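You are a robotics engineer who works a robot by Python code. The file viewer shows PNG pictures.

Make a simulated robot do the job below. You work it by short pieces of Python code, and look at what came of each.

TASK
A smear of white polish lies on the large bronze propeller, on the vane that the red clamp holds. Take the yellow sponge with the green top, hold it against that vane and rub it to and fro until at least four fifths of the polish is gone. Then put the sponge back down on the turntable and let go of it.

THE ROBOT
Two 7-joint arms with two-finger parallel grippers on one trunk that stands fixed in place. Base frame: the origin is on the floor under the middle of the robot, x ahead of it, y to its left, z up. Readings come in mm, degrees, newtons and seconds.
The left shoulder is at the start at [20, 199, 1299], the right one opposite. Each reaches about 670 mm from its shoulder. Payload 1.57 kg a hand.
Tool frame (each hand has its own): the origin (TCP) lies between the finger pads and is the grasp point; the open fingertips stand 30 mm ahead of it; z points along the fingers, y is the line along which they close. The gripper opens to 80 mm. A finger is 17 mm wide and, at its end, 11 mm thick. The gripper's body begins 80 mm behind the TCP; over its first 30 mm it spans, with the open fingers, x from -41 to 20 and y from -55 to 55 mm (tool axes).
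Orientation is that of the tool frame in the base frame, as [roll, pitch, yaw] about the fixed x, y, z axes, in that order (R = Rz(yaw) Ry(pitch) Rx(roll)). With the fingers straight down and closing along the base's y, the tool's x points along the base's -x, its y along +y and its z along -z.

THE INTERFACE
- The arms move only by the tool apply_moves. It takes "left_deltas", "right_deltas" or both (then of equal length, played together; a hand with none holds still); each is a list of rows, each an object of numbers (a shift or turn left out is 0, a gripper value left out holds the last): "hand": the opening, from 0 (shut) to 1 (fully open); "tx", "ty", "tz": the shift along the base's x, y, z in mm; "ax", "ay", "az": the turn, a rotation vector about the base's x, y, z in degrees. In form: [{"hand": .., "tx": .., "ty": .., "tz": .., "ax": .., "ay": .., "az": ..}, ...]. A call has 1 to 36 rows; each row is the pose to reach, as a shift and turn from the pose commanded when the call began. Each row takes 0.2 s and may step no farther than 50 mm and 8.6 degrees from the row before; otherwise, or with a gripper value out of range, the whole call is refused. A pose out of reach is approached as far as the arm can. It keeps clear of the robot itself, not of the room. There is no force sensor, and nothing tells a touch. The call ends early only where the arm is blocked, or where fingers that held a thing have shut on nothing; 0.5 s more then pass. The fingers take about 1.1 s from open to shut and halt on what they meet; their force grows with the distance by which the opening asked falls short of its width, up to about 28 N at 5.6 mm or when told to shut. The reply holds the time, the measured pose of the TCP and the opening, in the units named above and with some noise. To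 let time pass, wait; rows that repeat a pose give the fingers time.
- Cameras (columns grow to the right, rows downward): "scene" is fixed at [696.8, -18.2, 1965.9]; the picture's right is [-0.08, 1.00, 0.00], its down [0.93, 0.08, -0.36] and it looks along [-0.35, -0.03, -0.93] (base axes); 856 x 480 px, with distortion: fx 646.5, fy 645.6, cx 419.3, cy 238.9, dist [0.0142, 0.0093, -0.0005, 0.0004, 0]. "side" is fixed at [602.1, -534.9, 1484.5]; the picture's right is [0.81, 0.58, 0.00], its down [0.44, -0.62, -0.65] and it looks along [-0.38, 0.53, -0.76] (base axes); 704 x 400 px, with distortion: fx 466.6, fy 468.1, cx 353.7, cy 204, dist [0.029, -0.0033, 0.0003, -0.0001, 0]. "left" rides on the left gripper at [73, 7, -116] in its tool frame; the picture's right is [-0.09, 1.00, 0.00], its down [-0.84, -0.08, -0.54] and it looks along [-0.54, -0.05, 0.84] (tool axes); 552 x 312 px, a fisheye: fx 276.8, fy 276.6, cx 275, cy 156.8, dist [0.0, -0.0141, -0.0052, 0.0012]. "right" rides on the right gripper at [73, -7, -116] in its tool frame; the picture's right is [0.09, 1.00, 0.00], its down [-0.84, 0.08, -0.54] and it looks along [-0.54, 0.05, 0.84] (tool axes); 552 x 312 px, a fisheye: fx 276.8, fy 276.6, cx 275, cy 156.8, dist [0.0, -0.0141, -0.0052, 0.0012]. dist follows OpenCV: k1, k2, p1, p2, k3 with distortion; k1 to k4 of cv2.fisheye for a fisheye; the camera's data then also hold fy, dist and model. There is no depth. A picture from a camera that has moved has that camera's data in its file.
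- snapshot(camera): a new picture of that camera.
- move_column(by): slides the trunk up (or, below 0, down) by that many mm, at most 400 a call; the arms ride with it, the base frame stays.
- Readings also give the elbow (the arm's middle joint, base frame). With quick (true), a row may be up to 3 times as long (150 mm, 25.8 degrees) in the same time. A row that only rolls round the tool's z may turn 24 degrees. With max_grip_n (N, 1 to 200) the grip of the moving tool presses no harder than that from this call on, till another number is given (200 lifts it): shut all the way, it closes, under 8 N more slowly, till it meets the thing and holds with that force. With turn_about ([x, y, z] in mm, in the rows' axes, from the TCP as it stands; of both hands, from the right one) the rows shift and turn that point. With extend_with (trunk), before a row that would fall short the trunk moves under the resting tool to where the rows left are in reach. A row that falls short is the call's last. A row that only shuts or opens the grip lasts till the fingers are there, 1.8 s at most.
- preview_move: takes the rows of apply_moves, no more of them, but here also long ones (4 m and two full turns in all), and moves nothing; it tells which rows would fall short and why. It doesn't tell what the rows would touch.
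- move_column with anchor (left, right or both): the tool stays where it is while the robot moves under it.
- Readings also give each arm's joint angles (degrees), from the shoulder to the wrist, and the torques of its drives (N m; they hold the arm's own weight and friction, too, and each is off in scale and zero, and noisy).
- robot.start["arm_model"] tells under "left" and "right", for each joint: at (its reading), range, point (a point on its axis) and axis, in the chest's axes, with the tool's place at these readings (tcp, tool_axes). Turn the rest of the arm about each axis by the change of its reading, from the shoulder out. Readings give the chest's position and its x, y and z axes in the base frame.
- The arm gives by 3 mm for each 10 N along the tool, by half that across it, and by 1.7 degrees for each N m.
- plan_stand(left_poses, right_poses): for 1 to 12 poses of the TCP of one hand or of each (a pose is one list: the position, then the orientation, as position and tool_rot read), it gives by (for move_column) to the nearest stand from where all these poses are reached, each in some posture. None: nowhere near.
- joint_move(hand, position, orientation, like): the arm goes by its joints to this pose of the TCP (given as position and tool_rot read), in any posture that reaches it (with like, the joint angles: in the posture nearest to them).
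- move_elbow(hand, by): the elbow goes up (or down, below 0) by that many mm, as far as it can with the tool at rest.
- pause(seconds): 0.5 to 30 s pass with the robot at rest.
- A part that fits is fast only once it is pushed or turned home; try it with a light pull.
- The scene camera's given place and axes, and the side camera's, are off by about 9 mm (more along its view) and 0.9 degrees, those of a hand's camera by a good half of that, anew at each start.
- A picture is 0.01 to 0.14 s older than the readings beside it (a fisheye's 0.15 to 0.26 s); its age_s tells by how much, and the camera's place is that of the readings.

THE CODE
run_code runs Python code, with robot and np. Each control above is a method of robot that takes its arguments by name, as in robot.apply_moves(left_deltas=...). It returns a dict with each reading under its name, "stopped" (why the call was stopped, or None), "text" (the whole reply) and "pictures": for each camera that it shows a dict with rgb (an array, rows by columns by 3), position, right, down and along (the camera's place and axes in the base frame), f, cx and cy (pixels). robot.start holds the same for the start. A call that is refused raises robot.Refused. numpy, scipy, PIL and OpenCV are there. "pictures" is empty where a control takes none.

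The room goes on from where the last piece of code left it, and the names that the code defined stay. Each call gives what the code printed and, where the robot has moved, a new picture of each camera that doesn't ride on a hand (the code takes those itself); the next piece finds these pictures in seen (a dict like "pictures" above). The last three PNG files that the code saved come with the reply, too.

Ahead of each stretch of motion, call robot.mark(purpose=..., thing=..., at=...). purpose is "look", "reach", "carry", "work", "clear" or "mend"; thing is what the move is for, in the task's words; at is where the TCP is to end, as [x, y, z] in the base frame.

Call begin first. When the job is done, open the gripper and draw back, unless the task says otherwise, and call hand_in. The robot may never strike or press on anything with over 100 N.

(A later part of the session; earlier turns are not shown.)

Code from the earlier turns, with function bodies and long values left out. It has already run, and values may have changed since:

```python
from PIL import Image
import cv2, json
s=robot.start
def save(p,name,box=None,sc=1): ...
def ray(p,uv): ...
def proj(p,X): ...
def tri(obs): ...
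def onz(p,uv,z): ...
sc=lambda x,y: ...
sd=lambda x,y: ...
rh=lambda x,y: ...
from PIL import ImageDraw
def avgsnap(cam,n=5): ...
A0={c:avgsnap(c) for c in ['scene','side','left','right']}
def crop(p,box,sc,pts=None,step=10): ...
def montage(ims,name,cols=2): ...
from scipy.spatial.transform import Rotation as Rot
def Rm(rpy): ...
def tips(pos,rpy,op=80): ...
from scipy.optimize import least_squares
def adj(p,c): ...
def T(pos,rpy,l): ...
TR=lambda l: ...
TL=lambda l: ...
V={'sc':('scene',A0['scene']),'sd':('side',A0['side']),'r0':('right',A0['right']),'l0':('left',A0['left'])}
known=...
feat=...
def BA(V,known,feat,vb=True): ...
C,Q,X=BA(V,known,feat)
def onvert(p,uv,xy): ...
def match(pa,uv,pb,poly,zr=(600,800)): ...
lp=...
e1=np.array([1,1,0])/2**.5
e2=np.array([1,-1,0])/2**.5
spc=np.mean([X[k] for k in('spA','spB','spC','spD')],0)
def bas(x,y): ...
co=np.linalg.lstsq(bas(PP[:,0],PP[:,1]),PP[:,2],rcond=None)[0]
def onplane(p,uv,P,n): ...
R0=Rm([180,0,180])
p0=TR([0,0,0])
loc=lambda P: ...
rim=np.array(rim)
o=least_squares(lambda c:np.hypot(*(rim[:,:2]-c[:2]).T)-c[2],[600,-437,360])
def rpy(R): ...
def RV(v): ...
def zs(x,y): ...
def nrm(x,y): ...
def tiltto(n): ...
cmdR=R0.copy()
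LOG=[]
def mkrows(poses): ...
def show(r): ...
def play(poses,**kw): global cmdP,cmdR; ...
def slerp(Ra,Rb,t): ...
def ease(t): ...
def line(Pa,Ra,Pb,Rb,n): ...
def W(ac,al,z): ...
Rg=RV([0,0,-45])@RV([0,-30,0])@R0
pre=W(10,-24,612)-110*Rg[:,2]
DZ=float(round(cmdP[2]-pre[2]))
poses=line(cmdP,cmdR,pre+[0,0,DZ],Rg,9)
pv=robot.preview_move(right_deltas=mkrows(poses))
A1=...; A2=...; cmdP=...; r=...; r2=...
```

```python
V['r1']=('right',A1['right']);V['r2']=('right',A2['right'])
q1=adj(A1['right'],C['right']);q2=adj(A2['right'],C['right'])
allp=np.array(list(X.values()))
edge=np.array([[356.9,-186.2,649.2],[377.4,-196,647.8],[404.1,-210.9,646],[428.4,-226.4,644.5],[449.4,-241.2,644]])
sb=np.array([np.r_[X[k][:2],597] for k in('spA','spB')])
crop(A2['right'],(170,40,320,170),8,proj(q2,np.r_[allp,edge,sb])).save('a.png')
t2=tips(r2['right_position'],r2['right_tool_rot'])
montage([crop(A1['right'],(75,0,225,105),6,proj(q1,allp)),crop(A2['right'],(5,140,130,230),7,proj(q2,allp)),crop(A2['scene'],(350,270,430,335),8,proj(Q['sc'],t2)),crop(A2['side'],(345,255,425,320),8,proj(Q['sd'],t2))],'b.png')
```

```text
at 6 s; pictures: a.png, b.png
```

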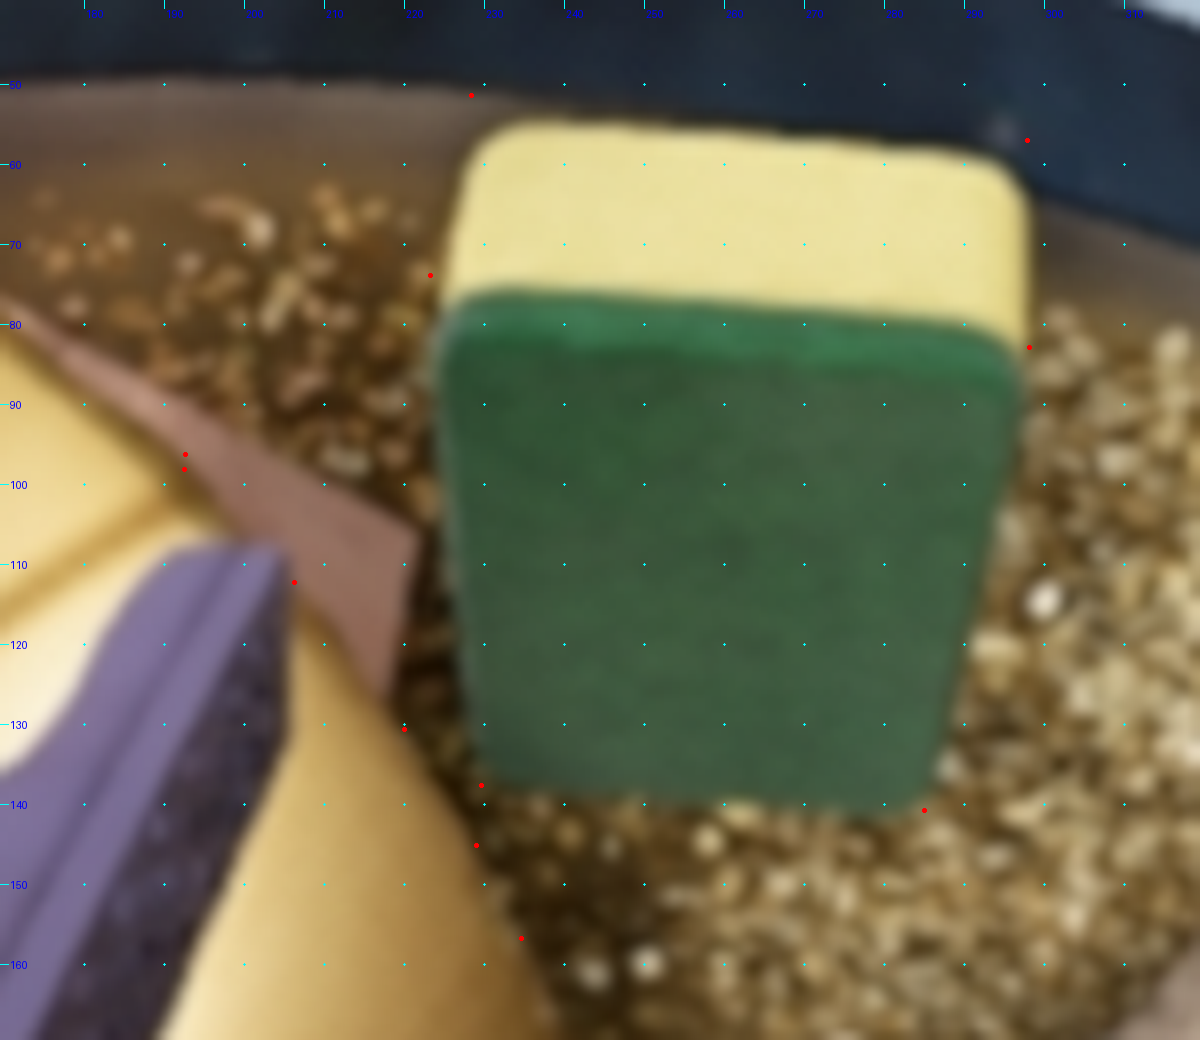

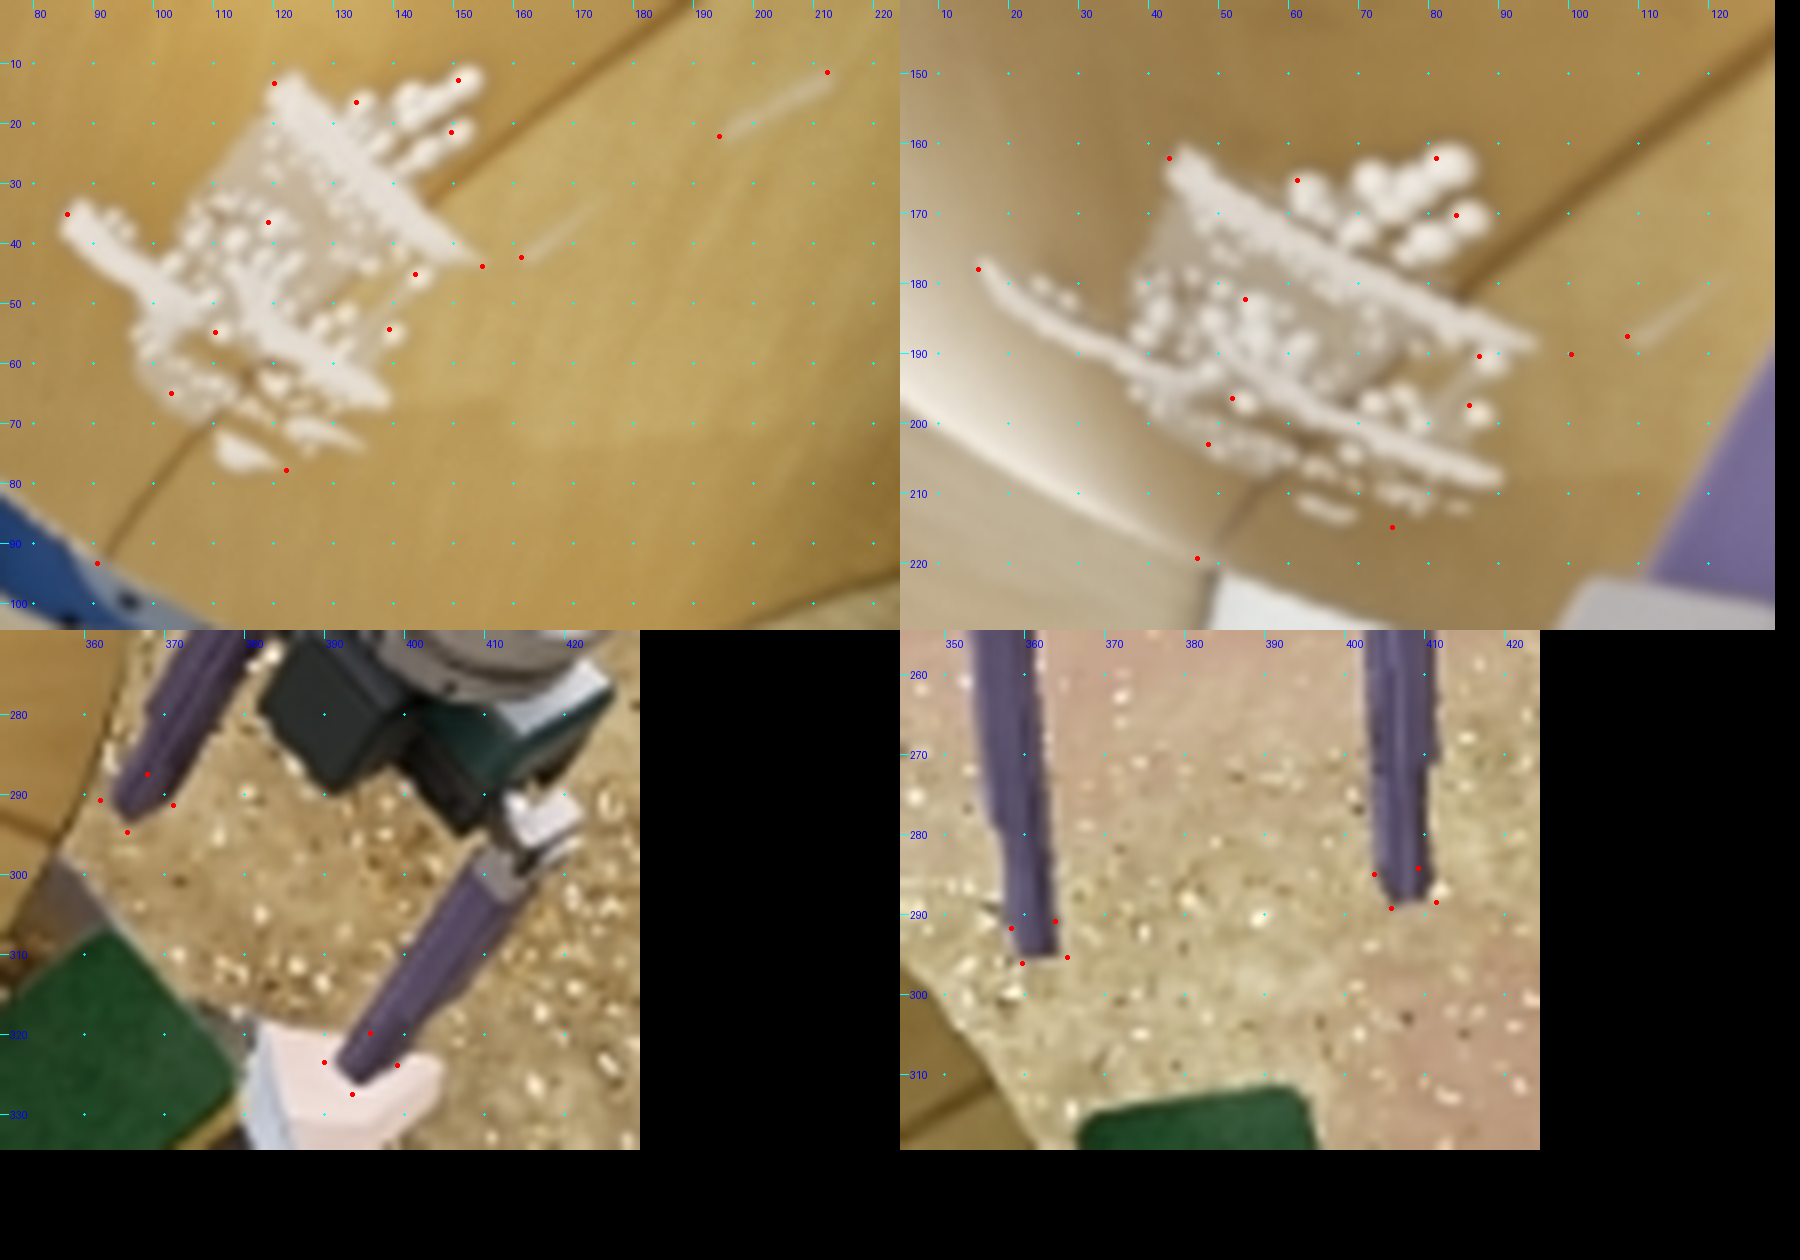

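```python
new={'dotR':{'r1':(152.3,12.6),'r2':(83,163)},'dot2':{'r1':(151,21.3),'r2':(85.5,170.8)},'dot3':{'r1':(135,16.5),'r2':(62.8,166.5)},
'dot4':{'r1':(111.2,55),'r2':(53.8,197.3)},'dot5':{'r1':(144.3,45.7),'r2':(88.8,191.3)},'dot6':{'r1':(120,36.6),'r2':(55.2,183.4)},'dot7':{'r1':(140,55),'r2':(87.2,198.6)},
'top':{'r1':(86.6,35.3),'r2':(16.8,178.3)},'barT':{'r1':(121.3,13.3),'r2':(44.4,162.6)},'d1a':{'r1':(162,43),'r2':(109.8,188.8)},'d2a':{'r1':(195,22.5)},'d2b':{'r1':(213,12.5)},
'lineR':{'r2':(192.5,99.5)},'lineL':{'r1':(91.7,93.7),'r2':(48.5,220.5)},'spA':{'r2':(223.7,80)},'spB':{'r2':(298.3,87)},'spC':{'r2':(285.5,141.7)},'spD':{'r2':(229.3,138)}}
for k in new: feat[k].update(new[k])
feat['hub']['r1']=(230,177.5)
T2=lambda l:T(r2['right_position'],r2['right_tool_rot'],l)
known+=[('r2',T2([8.5,-40,30]),(205.5,108)),('r2',T2([-8.5,-40,30]),(206.3,133)),('r2',T2([8.5,40,30]),(339.8,118.8)),('r2',T2([-8.5,40,30]),(334.7,143)),
('sc',T2([-8.5,-40,30]),(365.8,294)),('sc',T2([-8.5,40,30]),(391,323.3)),('sd',T2([8.5,-40,30]),(364.5,295.3)),('sd',T2([8.5,40,30]),(405.5,289))]
C,Q,X=BA(V,known,feat)
for k in('spA','spB','spC','spD','lineR'):print(k,loc(X[k]))
print('sponge side',[loc(onz(Q['r2'],uv,627.5)) for uv in[(224.2,90),(226,110),(228.3,130),(296.5,95),(292,115),(287,135)]])
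print('bottom',loc(onplane(Q['r2'],(262,56),onz(Q['r2'],(260,83.5),627.5),e2)))
rp=[(150,67),(170,80),(185,91.5),(193,99),(200,106.5),(208,115.5),(217,128),(225,139.5),(231,151),(236,161),(240,170)]
E=[]
for uv in [(346,296),(356.3,311.2),(362,321),(369,335),(375,349),(380,362)]:
    P,d=match(Q['sd'],uv,Q['r2'],rp); P2,d2=match(Q['sd'],uv,Q['l0'],lp); print('sd',loc(P),d,loc(P2),d2);E.append(loc(P2))
print('block',[loc(onz(Q['r2'],uv,597)) for uv in[(170,77),(222,106)]])
```

```text
cost 57.62360114424727
scene [ -0.29   2.36 -17.81  -0.69  -0.3    0.31]
side [-0.93  4.25 -4.25 -0.15 -0.17 -0.28]
right [ 1.66  0.04 -3.72 -0.44  0.12 -0.08]
left [ 8.25 -2.64 10.79 -0.2  -0.12  0.15]
[('sc', [0.5, 0.0]), ('sc', [-0.8, -0.4]), ('sc', [0.1, -0.0]), ('sd', [0.2, -0.6]), ('sd', [-0.9, 0.1]), ('sd', [-0.3, 0.5]), ('sd', [0.3, 0.2]), ('sd', [0.4, 0.2]), ('r0', [0.5, -0.4]), ('r0', [0.3, -0.5]), ('r0', [-0.9, 0.2]), ('r0', [-1.2, -0.0]), ('l0', [0.6, -0.3]), ('l0', [0.7, 1.3]), ('l0', [-0.2, -1.0]), ('l0', [-0.2, 0.2]), ('r2', [1.9, 0.0]), ('r2', [1.7, -0.1]), ('r2', [-0.2, 0.4]), ('r2', [-0.5, 0.1]), ('sc', [-0.1, 0.5]), ('sc', [-0.6, 0.0]), ('sd', [-0.6, -4.1]), ('sd', [-1.7, -3.6])]
dotR [ 311.9 -302.4  690.9] {'sc': [0.3, 0.1], 'sd': [0.2, 0.1], 'r0': [-0.0, -0.1], 'l0': [0.3, 0.1], 'r1': [-0.2, 0.3], 'r2': [-0.1, -0.0]}
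dot2 [ 318.5 -314.6  693.6] {'sc': [-0.2, 0.1], 'sd': [0.1, 0.1], 'r0': [0.2, -0.1], 'l0': [0.3, -0.2], 'r1': [-0.2, 0.1], 'r2': [0.0, 0.1]}
dot3 [ 294.3 -320.5  696.9] {'sc': [0.2, 0.0], 'sd': [0.1, -0.0], 'r0': [-0.0, -0.0], 'r1': [-0.2, 0.2], 'r2': [0.0, -0.1]}
dot4 [ 297.1 -395.6  717.1] {'sc': [-0.5, 0.2], 'sd': [-0.1, -0.1], 'r0': [0.2, 0.2], 'r1': [0.0, -0.0], 'r2': [-0.2, -0.1]}
dot5 [ 333.7 -352.7  703.5] {'sc': [0.2, 0.1], 'sd': [-0.0, 0.0], 'r0': [-0.3, 0.1], 'r1': [0.3, -0.3], 'r2': [-0.2, 0.1]}
dot6 [ 293.1 -360.2  707.5] {'sc': [0.0, -0.3], 'sd': [0.2, -0.0], 'r0': [-0.1, 0.0], 'r1': [0.1, 0.1], 'r2': [0.0, -0.1]}
dot7 [ 337.1 -370.6  708.4] {'sc': [-0.1, 0.1], 'sd': [-0.1, -0.1], 'r1': [0.1, -0.2], 'r2': [-0.0, 0.1]}
dot8 [ 295.5 -419.7  722.7] {'sc': [0.1, -0.7], 'sd': [0.2, 0.3], 'r0': [0.0, 0.1]}
top [ 243.9 -385.7  715.8] {'sc': [0.3, -0.0], 'sd': [-0.6, 0.1], 'r0': [0.1, 0.0], 'r1': [-0.1, -0.3], 'r2': [0.4, 0.3]}
barT [ 274.  -326.3  699.6] {'sc': [0.2, 0.0], 'sd': [-0.3, 0.2], 'r0': [0.2, -0.1], 'r1': [-0.1, -0.1], 'r2': [0.1, 0.1]}
barB [ 346.4 -340.4  700.7] {'sc': [-0.4, 0.5], 'sd': [-0.1, -0.3], 'r0': [0.0, -0.2]}
blobTip [ 335.7 -422.   724.7] {'sc': [0.2, 0.7], 'sd': [-0.3, -0.3], 'r0': [-0.2, -0.0]}
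d1a [ 353.6 -335.   696.4] {'sc': [-0.1, 0.1], 'sd': [0.1, 0.1], 'r0': [0.0, 0.1], 'l0': [-0.5, 0.0], 'r1': [0.2, -0.3], 'r2': [-0.2, 0.0]}
d2a [ 372.3 -282.   678.8] {'sc': [0.0, -0.1], 'sd': [0.0, 0.3], 'r0': [0.3, -0.3], 'l0': [-0.6, 0.3], 'r1': [0.2, 0.0]}
d2b [ 381.8 -255.7  668.5] {'sc': [-0.2, -0.0], 'sd': [-0.1, 0.1], 'r0': [-0.0, 0.3], 'l0': [-0.3, -0.2], 'r1': [0.1, -0.3]}
lineR [ 357.8 -186.8  651.9] {'sc': [0.5, -0.3], 'sd': [0.1, 0.1], 'r0': [-0.4, -0.5], 'l0': [-0.1, -0.4], 'r2': [0.3, 0.3]}
lineL [ 301.3 -490.6  738.6] {'sc': [0.2, 0.1], 'r0': [-0.2, 0.4], 'r1': [-0.2, -0.1], 'r2': [-0.2, -0.3]}
spA [ 372.6 -174.1  628.9] {'sc': [-0.0, 0.1], 'sd': [-0.1, 1.0], 'r0': [1.5, 0.9], 'l0': [-1.7, 0.5], 'r2': [-0.3, -0.6]}
spB [ 413.8 -132.6  630.7] {'sc': [0.3, 0.2], 'sd': [0.1, 0.5], 'r0': [0.8, -0.3], 'l0': [-1.2, 0.7], 'r2': [-0.1, -0.2]}
spC [ 476.4 -195.   630. ] {'sc': [-0.4, 0.1], 'sd': [0.1, 0.1], 'r0': [0.3, -0.2], 'l0': [0.3, -0.4], 'r2': [-0.0, 0.2]}
spD [ 435.6 -237.1  630.2] {'sc': [-0.5, -0.9], 'l0': [0.7, 0.2], 'r2': [0.2, 0.0]}
hub [ 602.9 -436.8  799. ] {'sc': [-0.2, -0.4], 'l0': [0.4, 0.3], 'r1': [0.1, -0.1]}
root2 [ 575.5 -363.7  753.7] {'sc': [1.0, 1.0], 'l0': [-2.0, -0.4], 'r0': [-0.6, -0.1]}
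spA [-29.1 -43.2 628.9]
spB [ 29.3 -43.4 630.7]
spC [ 29.5  45.  630. ]
spD [-29.1  45.9 630.2]
lineR [-48.6 -44.7 651.9]
sponge side [array([-29.7, -28.5, 627.5]), array([-3.000e+01, -1.000e-01,  6.275e+02]), array([-30. ,  34.4, 627.5]), array([ 30. , -29.5, 627.5]), array([ 3.020e+01, -6.000e-01,  6.275e+02]), array([ 29.9,  35. , 627.5])]
bottom [ -1.3 -39.7 595.1]
sd [-64.1 -78.1 657.3] 0.13 [-63.9 -78.9 655.8] 0.06
sd [-48.7 -45.3 651.2] 0.14 [-48.7 -45.6 650.8] 0.07
sd [-41.1 -24.  649.5] 0.12 [-41.1 -24.1 649.2] 0.02
sd [-32.7   5.6 648.2] 0.09 [-32.7   5.2 647.5] 0.06
sd [-26.7  34.  647.5] 0.04 [-26.5  33.4 646.2] 0.03
sd [-22.3  59.2 647. ] 0.09 [-22.1  58.8 646. ] 0.02
block [array([-90.5,  -8.2, 597. ]), array([-41.1,  35.5, 597. ])]
at 6 s; pictures: none, as the robot has not moved
```

```python
known[-2]=('sd',T2([-8.5,-40,30]),(364.5,295.3));known[-1]=('sd',T2([-8.5,40,30]),(405.5,289))
C,Q,X=BA(V,known,feat,False)
print(C)
for k in('spA','spB','spC','spD','lineR'):print(k,loc(X[k]))
zt=np.mean([X[k][2] for k in('spA','spB','spC','spD')])
print('sponge side',[loc(onz(Q['r2'],uv,zt)) for uv in[(224.2,90),(226,110),(228.3,130),(296.5,95),(292,115),(287,135)]])
print('bottom',loc(onplane(Q['r2'],(262,56),onz(Q['r2'],(260,83.5),zt),e2)))
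E=[]
for uv in [(346,296),(356.3,311.2),(362,321),(369,335),(375,349),(380,362)]:
    P,d=match(Q['sd'],uv,Q['r2'],rp); print('sd',loc(P),d);E.append(P)
ED=np.concatenate([np.linspace(a,b,40) for a,b in zip(E[:-1],E[1:])]);ED=np.r_[ED+[0,0,1],ED-[0,0,4]]
ks=[k for k in X if k[:2] not in('sp','hu','ro')]
PP=np.array([X[k] for k in ks]);print(PP.round(1))
co=np.linalg.lstsq(bas(PP[:,0],PP[:,1]),PP[:,2],rcond=None)[0];print(co,(bas(PP[:,0],PP[:,1])@co-PP[:,2]).round(1))
def boxd(L,lo,hi):
    q=np.maximum(np.array(lo)-L,L-np.array(hi));return (np.linalg.norm(np.maximum(q,0),axis=1)+np.minimum(q.max(1),0)).min()
SE=np.array([W(-29.6,a,z) for a in np.arange(-43,45,1.) for z in(629,620,610,600)])
def clr(P,R,op=80):
    h=op/2;o=[]
    for S in(ED,SE):
        L=(S-P)@R;o.append(min(boxd(L,[-8.5,-h-11,-4],[8.5,-h,30]),boxd(L,[-8.5,-h-14.5,-80],[8.5,-h,-4])))
    return np.round(o+[tips(P,rpy(R),op)[:,2].min()],1)
for beta,al,a,zt_ in[(30,0,-24,620),(30,0,-28,620),(30,6,-24,620),(30,8,-22,622),(30,0,-20,612),(35,6,-22,620)]:
    R=RV([0,0,-45])@RV([-al,0,0])@RV([0,-beta,0])@R0
    P=W(-32.6-(629-zt_)*np.tan(np.radians(al)),a,zt_)-R@[0,-40,30]
    print(beta,al,a,[clr(P-R[:,2]*b,R).tolist() for b in(30,15,0)])
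```

```text
{'scene': array([  0.20956878,   0.41934648, -18.22818388,  -0.80086763,
        -0.32914715,   0.31020257]), 'side': array([-3.07635918e+00,  8.55265732e-01, -5.01081281e+00, -4.21121570e-01,
       -5.41694917e-04, -3.07839985e-01]), 'right': array([ 1.84358633, -0.13875761, -3.01643114, -0.46822213,  0.0812663 ,
       -0.03691205]), 'left': array([ 8.16817698, -2.8268851 , 10.82759587, -0.26400359, -0.08906487,
        0.15184225])}
spA [-28.9 -42.3 628.2]
spB [ 29.7 -42.5 629.9]
spC [ 29.8  46.1 629.3]
spD [-28.9  46.7 629.6]
lineR [-48.4 -43.8 651.2]
sponge side [array([-28.9, -30.6, 629.2]), array([-29.2,  -2.7, 629.2]), array([-29.3,  31.3, 629.2]), array([ 29.9, -31.5, 629.2]), array([ 30. ,  -3. , 629.2]), array([ 29.7,  32.1, 629.2])]
bottom [ -0.9 -41.5 597.4]
sd [-63.5 -77.  656.5] 0.19
sd [-48.2 -44.1 650.8] 0.09
sd [-40.5 -22.7 649. ] 0.16
sd [-32.3   6.9 648. ] 0.05
sd [-26.2  35.3 647.2] 0.05
sd [-21.8  60.5 646.8] 0.07
[[ 312.5 -302.8  690.2]
 [ 319.1 -315.   692.9]
 [ 294.8 -320.9  696.2]
 [ 297.5 -396.   716.5]
 [ 334.2 -353.2  702.8]
 [ 293.6 -360.6  706.8]
 [ 337.6 -371.   707.7]
 [ 295.8 -420.2  722. ]
 [ 244.3 -386.1  715. ]
 [ 274.5 -326.7  698.9]
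 [ 347.  -340.9  699.9]
 [ 336.1 -422.5  724.1]
 [ 354.2 -335.5  695.7]
 [ 372.9 -282.5  678.1]
 [ 382.5 -256.2  667.7]
 [ 358.5 -187.3  651.2]
 [ 301.7 -491.2  737.9]]
[ 7.07677285e+02 -4.09285414e+00 -2.54111468e+01  6.35499326e-02
 -8.66235965e+00 -3.10164910e-01] [ 0.4  0.4  0.6 -0.9  0.1  0.   0.2 -0.4 -0.7  0.9 -1.3 -1.6  0.8  0.3
  0.8 -1.   1.5]
30 0 -24 [[0.3, 13.5, 641.7], [-0.5, 3.0, 628.7], [-0.7, 3.0, 615.8]]
30 0 -28 [[1.6, 15.0, 641.7], [0.6, 3.0, 628.7], [0.1, 3.0, 615.8]]
30 6 -24 [[2.3, 13.2, 632.1], [0.6, 3.0, 619.2], [0.6, 3.0, 606.3]]
30 8 -22 [[3.5, 14.6, 630.9], [-0.1, 3.2, 618.0], [-0.1, 3.0, 605.1]]
30 0 -20 [[-0.3, 5.6, 633.7], [-0.3, 3.0, 620.7], [-2.5, 3.0, 607.8]]
35 6 -22 [[2.4, 11.2, 630.1], [0.7, 3.0, 617.9], [0.7, 3.0, 605.6]]
at 6 s; pictures: none, as the robot has not moved
```

```python
Pin=W(7.6,-38,619)-30*Rg[:,2]
poses=line(cmdP,cmdR,Pin,Rg,7)
print([clr(P+[.3,.6,.8],R).tolist() for P,R in poses])
Pout=Pin+24*e1+2*e2
poses+=line(Pin,Rg,Pout,Rg,5)
assert min(clr(P+[.3,.6,.8],R)[0] for P,R in poses)>2.3
robot.mark(purpose='reach',thing='yellow sponge with the green top',at=Pout.round(0).tolist())
r=play(poses);show(r);r3=r
A3={c:avgsnap(c,3) for c in ['scene','side','right']}
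q3=adj(A3['right'],C['right'])
crop(A3['right'],(160,50,400,240),5).save('a.png')
montage([crop(A3['scene'],(320,280,420,370),7),crop(A3['side'],(345,285,445,375),7)],'b.png')
```

```text
[[24.0, 49.9, 671.7], [17.6, 40.4, 662.8], [10.7, 29.1, 652.2], [5.4, 17.2, 641.2], [4.6, 6.0, 630.6], [4.8, 1.9, 621.7], [3.5, 2.2, 615.6]]
{'stopped': None, 'time': 8.6, 'right_position': [409.4, -123.8, 646.3], 'right_tool_rot': [-180.0, 30.3, 135.1], 'right_opening': 79.9, 'right_joint angles': [29.6, -2.2, -41.2, 59.7, -12.6, -80.7, 85.1], 'right_joint torques': [7.3, -1.82, 0.93, 3.67, -0.46, 0.05, 0.07], 'right_elbow': [154.7, -174.9, 873.8], "right joints allow a turn about the tool's z of": [100.0, -300.0], 'chest position': [-0.1, 0.7, 1071.1]}
at 13 s; pictures: scene, side, a.png, b.png
```

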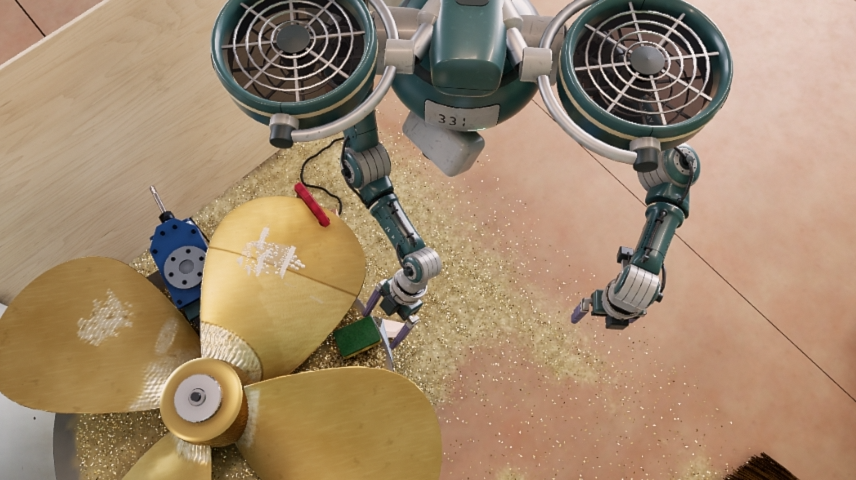

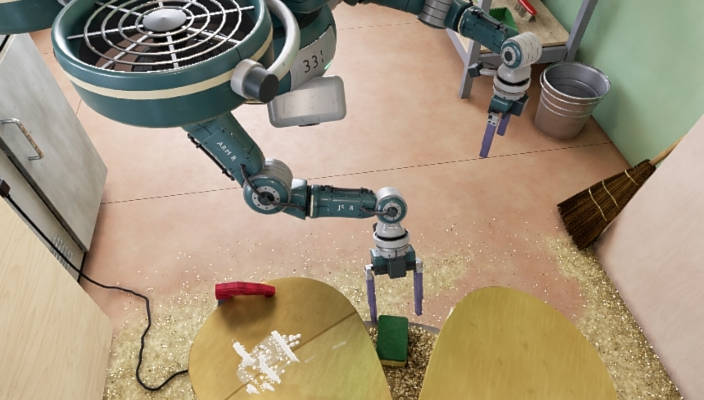

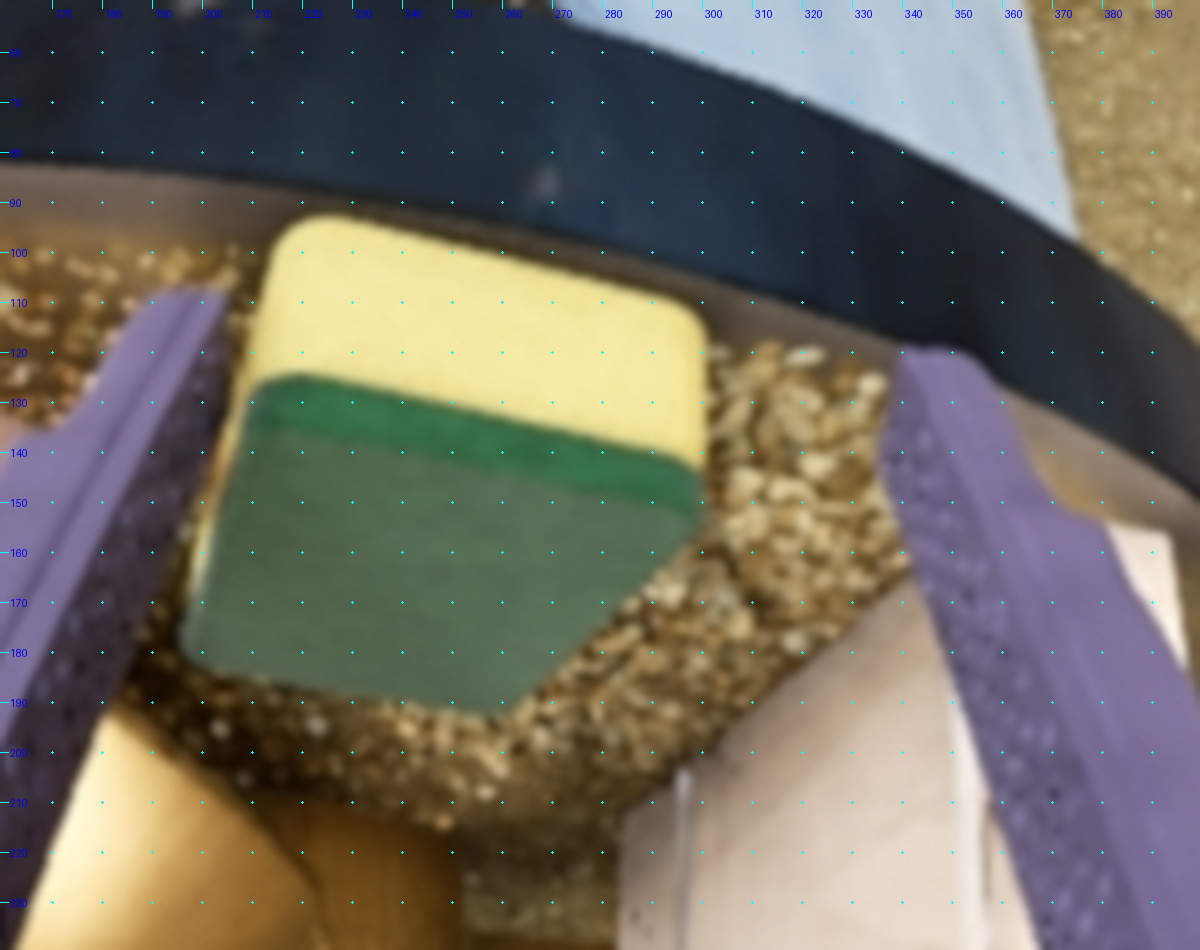

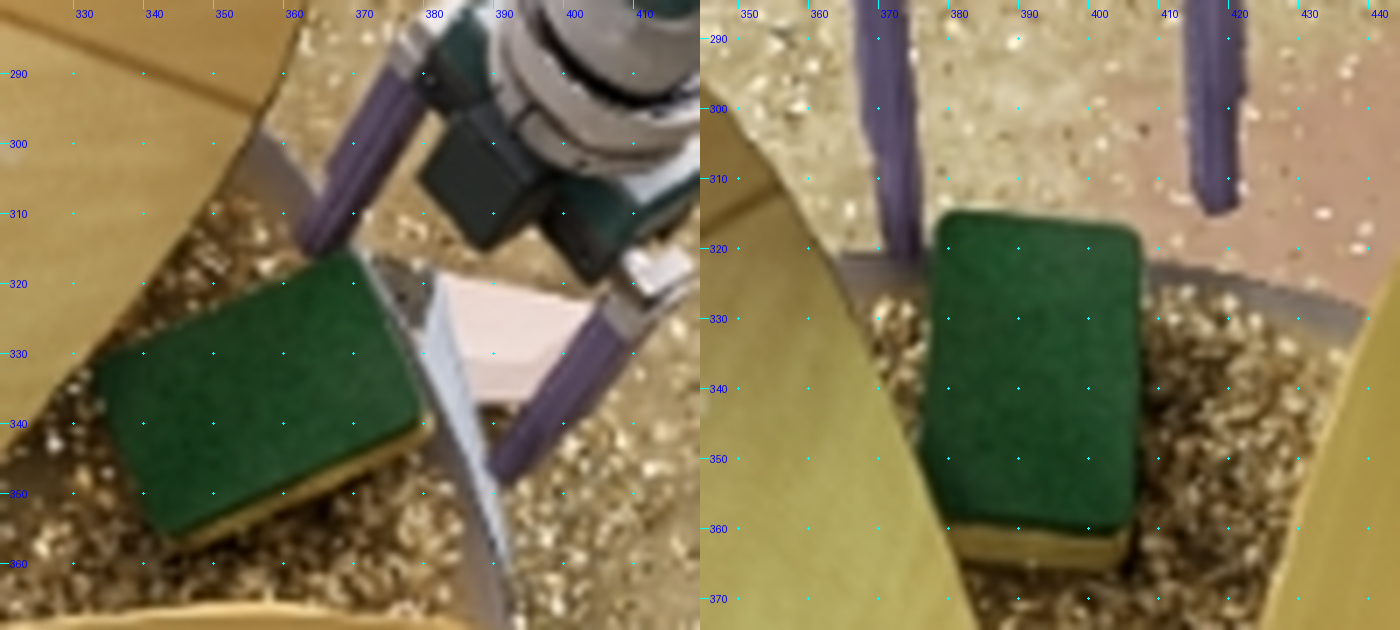

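```python
cs=[onz(Q['sc'],uv,zt) for uv in[(369.5,314.6),(381,339.3),(343,357.3),(331.5,332)]]
cd=[onz(Q['sd'],uv,zt) for uv in[(378.3,314.3),(407.3,317),(407,360.3),(375.8,357.7)]]
ch=[onz(q3,uv,zt) for uv in[(208.5,133),(302.5,153.5),(260.5,193.3),(194.5,182.3)]]
for c in(cs,cd,ch):
    c=np.array(c);a=(c[2]+c[3]-c[0]-c[1]);print([loc(p)[:2].tolist() for p in c],loc(c.mean(0)),np.degrees(np.arctan2(a[1],a[0])))
c=np.mean([cs,cd,ch],0);sp2=c.mean(0);a=(c[2]+c[3]-c[0]-c[1]);yaw2=np.degrees(np.arctan2(a[1],a[0]));f2=a/np.linalg.norm(a);f1=np.array([-f2[1],f2[0],0])
def W2(ac,al,z):
    P=sp2+ac*f1+al*f2;P[2]=z;return P
SE=np.array([W2(-29.6,a,z) for a in np.arange(-40,45,1.) for z in(629,620,610,600)])
print(sp2,yaw2,clr(np.array(r3['right_position']),Rm(r3['right_tool_rot'])),(T(r3['right_position'],r3['right_tool_rot'],[0,-40,30])-sp2)@np.array([f1,f2]).T)
for beta in(20,30):
  for a in(0,-4,-8,-12):
    R=RV([0,0,yaw2])@RV([0,-beta,0])@R0;P=W2(7.9,a,612)-30*R[:,2];print(beta,a,clr(P,R))
```

```text
[[-4.5, -40.3], [52.8, -25.3], [30.4, 59.1], [-27.6, 44.5]] [ 12.8   9.5 629.2] -60.0420450849205
[[-3.8, -41.1], [52.2, -26.2], [30.9, 58.9], [-25.8, 44.7]] [ 13.4   9.1 629.2] -59.19809672194927
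[[-6.7, -37.3], [51.4, -20.8], [27.4, 63.0], [-31.1, 48.6]] [ 10.2  13.4 629.2] -60.940856641933806
[ 439.83047625 -182.97171019  629.23927419] -60.06086076755879 [ 25.8   0.7 616.1] [-31.48764985 -41.39261015]
20 0 [  3.9   2.5 609.1]
20 -4 [  5.9   2.5 609.1]
20 -8 [  7.9   2.5 609.1]
20 -12 [  9.9   2.5 609.1]
30 0 [  6.7   2.5 607.8]
30 -4 [  8.7   2.5 607.8]
30 -8 [ 10.7   2.5 607.8]
30 -12 [ 12.7   2.5 607.8]
at 13 s; pictures: none, as the robot has not moved
```

```python
Rg2=RV([0,0,-60])@RV([0,-30,0])@R0
bias=np.array([.3,.6,.9])
Pg=W2(6,0,613.5)-30*Rg2[:,2]-bias
fl=np.array([0,-40,30.]);t0=cmdP+cmdR@fl;t1=Pg+Rg2@fl
poses=[]
for i in range(1,6):
    t=ease(i/5);R=slerp(cmdR,Rg2,t);tp=t0+(t1-t0)*t-f1*1.5*np.sin(np.pi*t**.6);poses.append((tp-R@fl,R))
print([clr(P+bias,R).tolist() for P,R in poses])
poses.append((Pg,Rg2,0))
robot.mark(purpose='reach',thing='yellow sponge with the green top',at=Pg.round(0).tolist())
r=play(poses);show(r);r4=r;print(r['pictures'].keys())
A4={c:avgsnap(c,1) for c in ['scene','side','right']}
q4=adj(A4['right'],C['right'])
crop(A4['right'],(160,30,400,220),5).save('a.png')
montage([crop(A4['scene'],(320,280,420,370),7),crop(A4['side'],(345,285,445,375),7)],'b.png')
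```

```text
[[20.8, 2.6, 614.7], [15.8, 3.4, 613.2], [11.0, 3.7, 611.7], [7.5, 4.2, 610.2], [5.4, 4.4, 609.2]]
{'stopped': None, 'time': 17.8, 'right_position': [438.6, -167.5, 641.0], 'right_tool_rot': [179.9, 30.1, 120.1], 'right_opening': 17.0, 'right_joint angles': [43.8, -7.8, -34.6, 29.2, -12.6, -71.2, 94.9], 'right_joint torques': [7.02, -1.5, 0.68, 2.4, 0.05, 0.08, 0.09], 'right_elbow': [197.5, -150.8, 917.6], "right joints allow a turn about the tool's z of": [80.0, -280.0], 'chest position': [-0.1, 0.4, 1071.1]}
dict_keys([])
at 19 s; pictures: scene, side, a.png, b.png
```

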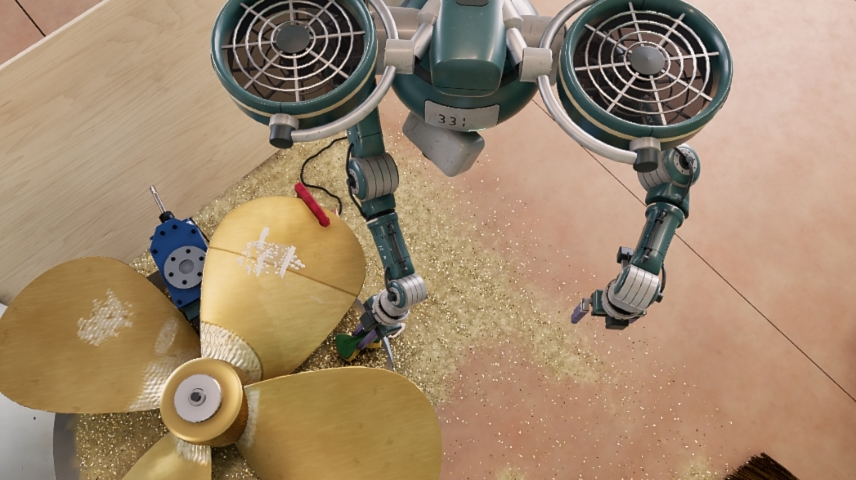

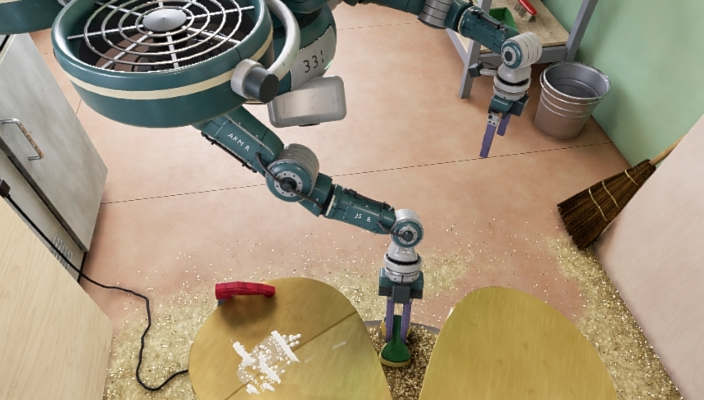

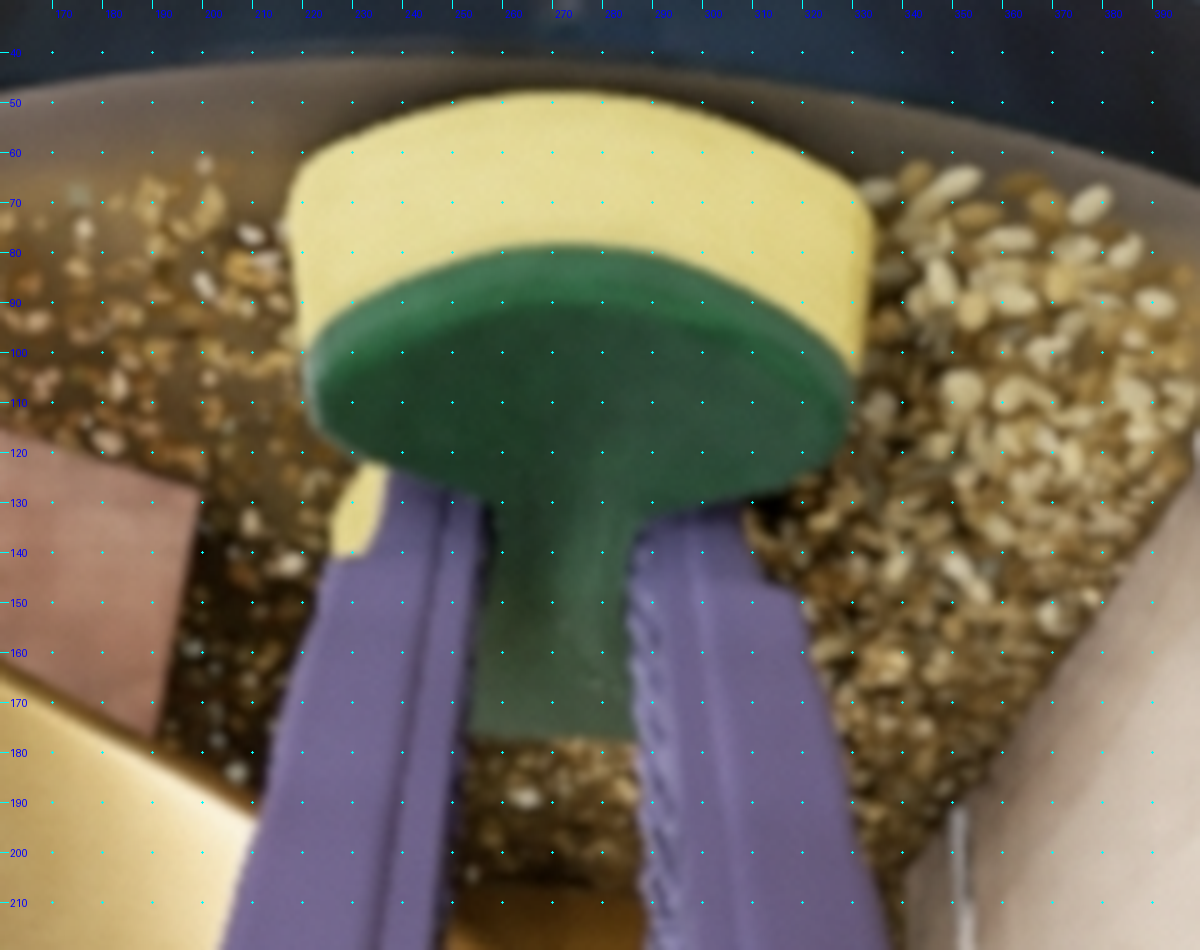

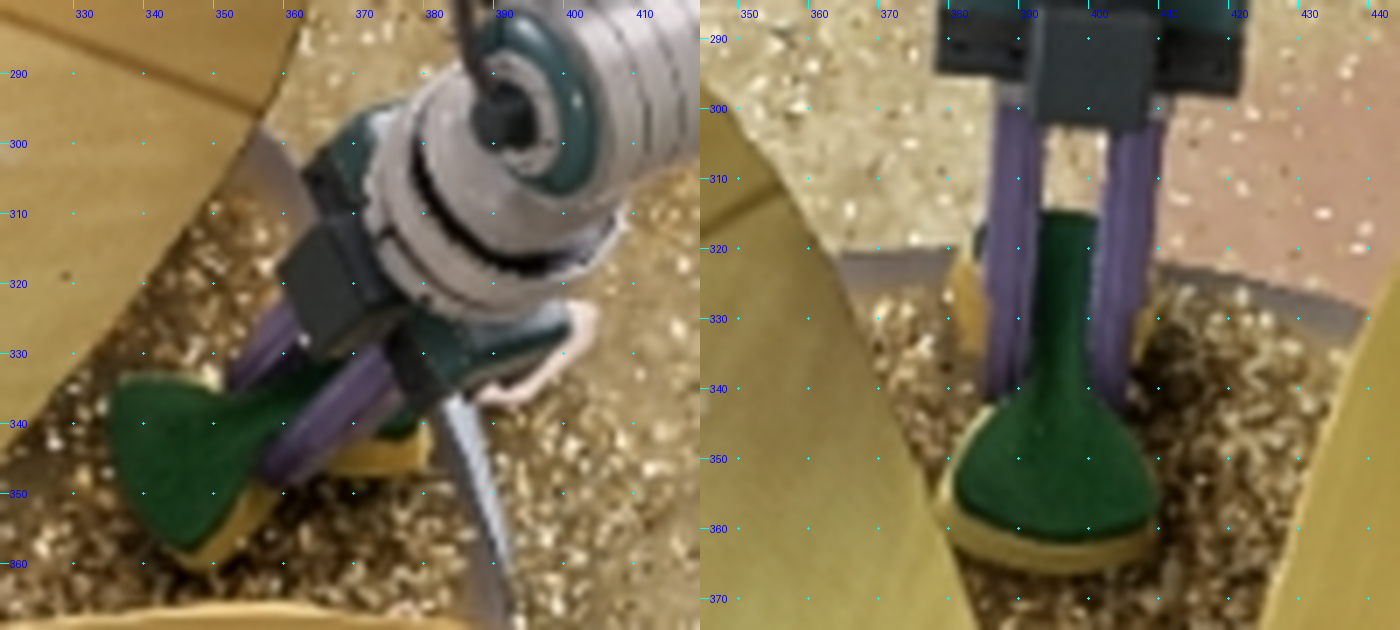

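```python
Pm=np.array(r4['right_position']);Rq=Rm(r4['right_tool_rot'])
S0=Pm+30*Rq[:,2];S0[2]=598.5;Rs0=RV([0,0,-60])
offP=Rs0.T@(Pm-S0);offR=Rs0.T@Rg2;print(S0,offP,Pm-cmdP)
def toolof(S,Rs): return S+Rs@offP-bias,Rs@offR
def onv(x,y,h,yaw):
    n=nrm(x,y);return np.array([x,y,zs(x,y)-.5])+h*n,tiltto(n)@RV([0,0,yaw])
gx,gy=np.meshgrid(np.arange(190,400,.5),np.arange(-500,-230,.5),indexing='ij')
G=np.stack([gx,gy,zs(gx,gy)],-1)
def ortho(q,rgb):
    U=proj(q,G.reshape(-1,3)).reshape(gx.shape+(2,)).astype(np.float32)
    return cv2.remap(rgb,U[...,0],U[...,1],cv2.INTER_CUBIC)
def oimg(a):
    im=Image.fromarray(a);d=ImageDraw.Draw(im)
    for x in range(200,400,20): d.text((0,(x-190)*2-5),str(x),fill='blue')
    for y in range(-480,-230,20):
        d.text(((y+500)*2-12,0),str(y),fill='blue')
        for x in range(200,400,20): d.point(((y+500)*2,(x-190)*2),fill='blue')
    return im
O0={k:ortho(Q[k],V[k][1]['rgb']) for k in('sc','sd','r0','r1')}
montage([oimg(a) for a in O0.values()],'a.png')
AM=s['arm_model']['right']
def fk(q,chest):
    R=np.eye(3);t=np.zeros(3);pts=[];axs=[]
    for i in range(7):
        p=np.array(AM['point'][i]);a=np.array(AM['axis'][i]);pts.append(R@p+t);axs.append(R@a)
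        Ri=RV(a*(q[i]-AM['at'][i]));t=t+R@(p-Ri@p);R=R@Ri
    return R@AM['tcp']+t+chest,R@np.array(AM['tool_axes']).T,np.array(pts)+chest,np.array(axs)
print(fk(r4['right_joint angles'],r4['chest position'])[0])
for yaw in(0,-15,-30):
    ps=[toolof(S0+[0,12,90],Rs0)]+[toolof(*onv(x,y,h,yaw)) for x,y,h in[(300,-320,40),(300,-320,-3),(300,-430,-3),(285,-295,-3),(285,-430,-3),(310,-295,-3)]]
    print(yaw,robot.preview_move(right_deltas=mkrows(ps))['text'])
```

```text
[ 446.19067829 -180.49020295  598.5       ] [-15.0451849   -0.07861876  42.5       ] [1.37018759 0.08685029 2.41923789]
[ 437.78524259 -166.94171732  640.92315011]
0 every row is in reach
-15 every row is in reach
-30 every row is in reach
at 24 s; pictures: scene, side, a.png
```

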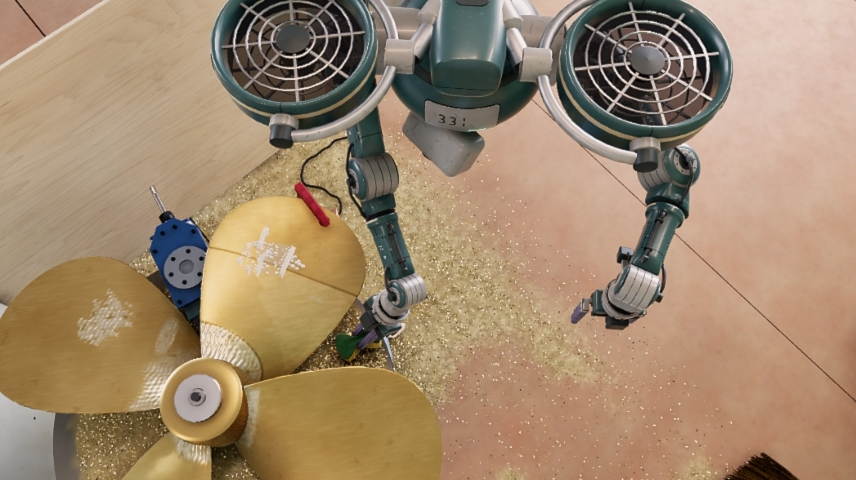

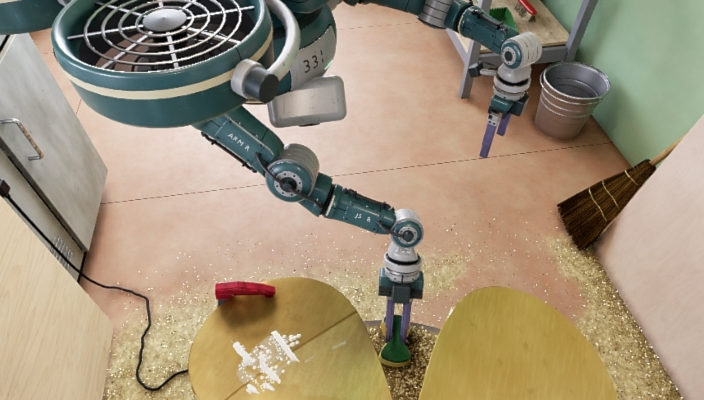

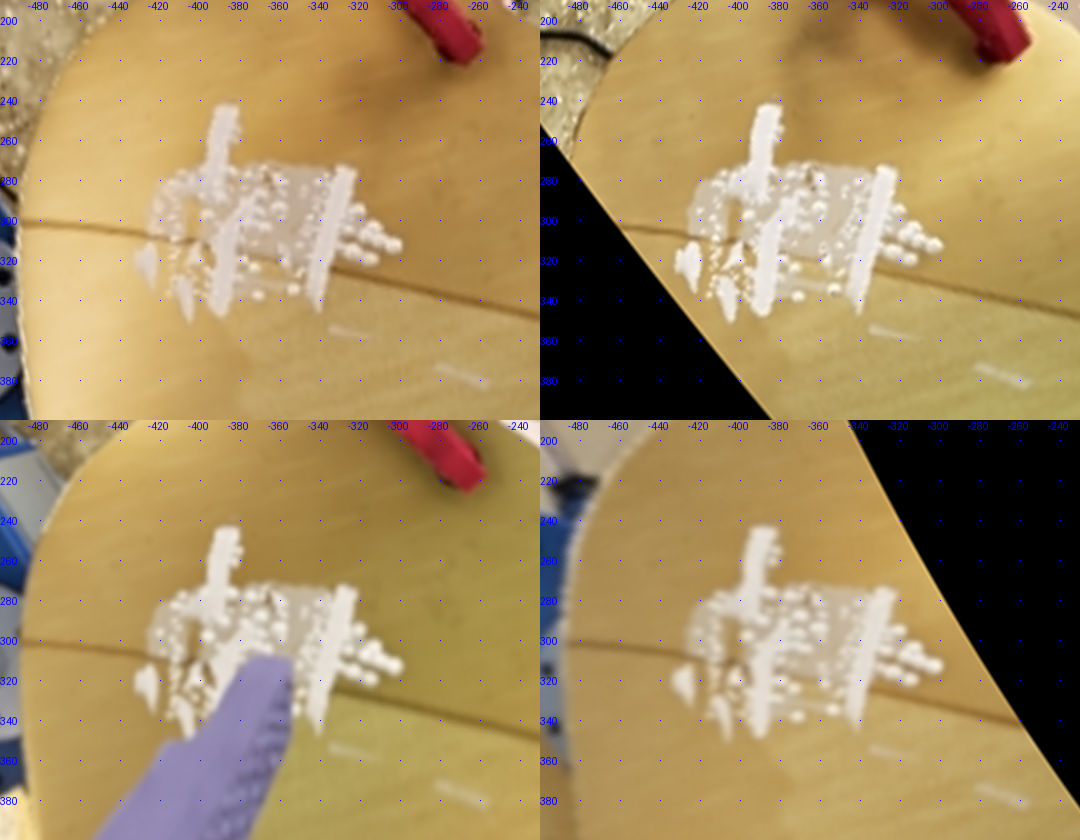

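```python
from scipy.interpolate import CubicSpline
YAW=-12
Sh,Rh=onv(310,-305,14,YAW)
def path(wps,Ra,Rb,n,r0=.15,r1=1):
    wps=np.array(wps,float);u=np.r_[0,np.cumsum(np.linalg.norm(np.diff(wps,axis=0),axis=1))];cs=CubicSpline(u/u[-1],wps,bc_type='natural')
    return [(cs(ease(i/n)),slerp(Ra,Rb,ease(np.clip((i/n-r0)/(r1-r0),0,1)))) for i in range(1,n+1)]
EL=np.array([loc(p) for p in E])
BX=np.array([[a,b,c] for a in np.linspace(-49,49,9) for b in np.linspace(-30,30,5) for c in(0,16,33)])
def spclr(S,Rs):
    P=BX@Rs.T+S;ac=(P-spc)@e1;al=(P-spc)@e2
    eo=np.interp(al,np.r_[-140,EL[:,1],112],np.r_[-100,EL[:,0],-13])
    return round(float(np.maximum(ac-eo,P[:,2]-np.maximum(zs(P[:,0],P[:,1]),650)).min()),1)
wps=[S0,[448,-165,622],[436,-158,675],[378,-215,716],[328,-282,720],Sh]
print([spclr(*q) for q in path(wps,Rs0,Rh,40)])
sp=path(wps,Rs0,Rh,13)
assert min(spclr(*q) for q in sp[1:])>4
poses=[toolof(*q) for q in sp]
robot.mark(purpose='carry',thing='yellow sponge, to the polish on the clamped vane',at=poses[-1][0].round(0).tolist())
r=play(poses);show(r);r5=r;print(np.array(r['right_position'])-cmdP)
A5={c:avgsnap(c,1) for c in ['scene','side','right']}
q5=adj(A5['right'],C['right'])
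def spbox(r):
    R=Rm(r['right_tool_rot']);Rs=R@offR.T;S=np.array(r['right_position'])-Rs@offP
    return np.array([[a,b,c] for a in(-45,0,45) for b in(-29.5,0,29.5) for c in(0,32) if a or b])@Rs.T+S
crop(A5['right'],(160,30,400,220),5,proj(q5,spbox(r))).save('a.png')
montage([crop(A5['scene'],(230,200,350,310),6,proj(Q['sc'],spbox(r))),crop(A5['side'],(230,280,350,390),6,proj(Q['sd'],spbox(r)))],'b.png')
```

```text
[2.0, 4.4, 6.9, 9.6, 12.2, 14.5, 16.9, 18.8, 20.1, 20.7, 20.6, 19.5, 26.1, 32.5, 38.1, 42.6, 46.3, 49.5, 50.9, 51.4, 51.5, 51.3, 50.9, 50.6, 50.2, 49.8, 49.1, 48.1, 46.8, 45.1, 42.9, 40.3, 37.3, 33.9, 30.2, 26.4, 22.6, 19.0, 15.7, 12.6]
{'stopped': None, 'time': 27.4, 'right_position': [301.3, -286.9, 746.7], 'right_tool_rot': [-162.4, 26.7, 176.6], 'right_opening': 6.6, 'right_joint angles': [2.3, 47.0, -27.6, 129.6, 11.1, -97.3, 48.7], 'right_joint torques': [3.25, 4.05, 2.35, 1.51, -0.06, -0.38, 0.01], 'right_elbow': [49.4, -369.1, 901.7], "right joints allow a turn about the tool's z of": [170.0, -260.0], 'chest position': [0.1, 0.6, 1070.9]}
[1.26369493 1.08806425 1.80001454]
at 29 s; pictures: scene, side, a.png, b.png
```

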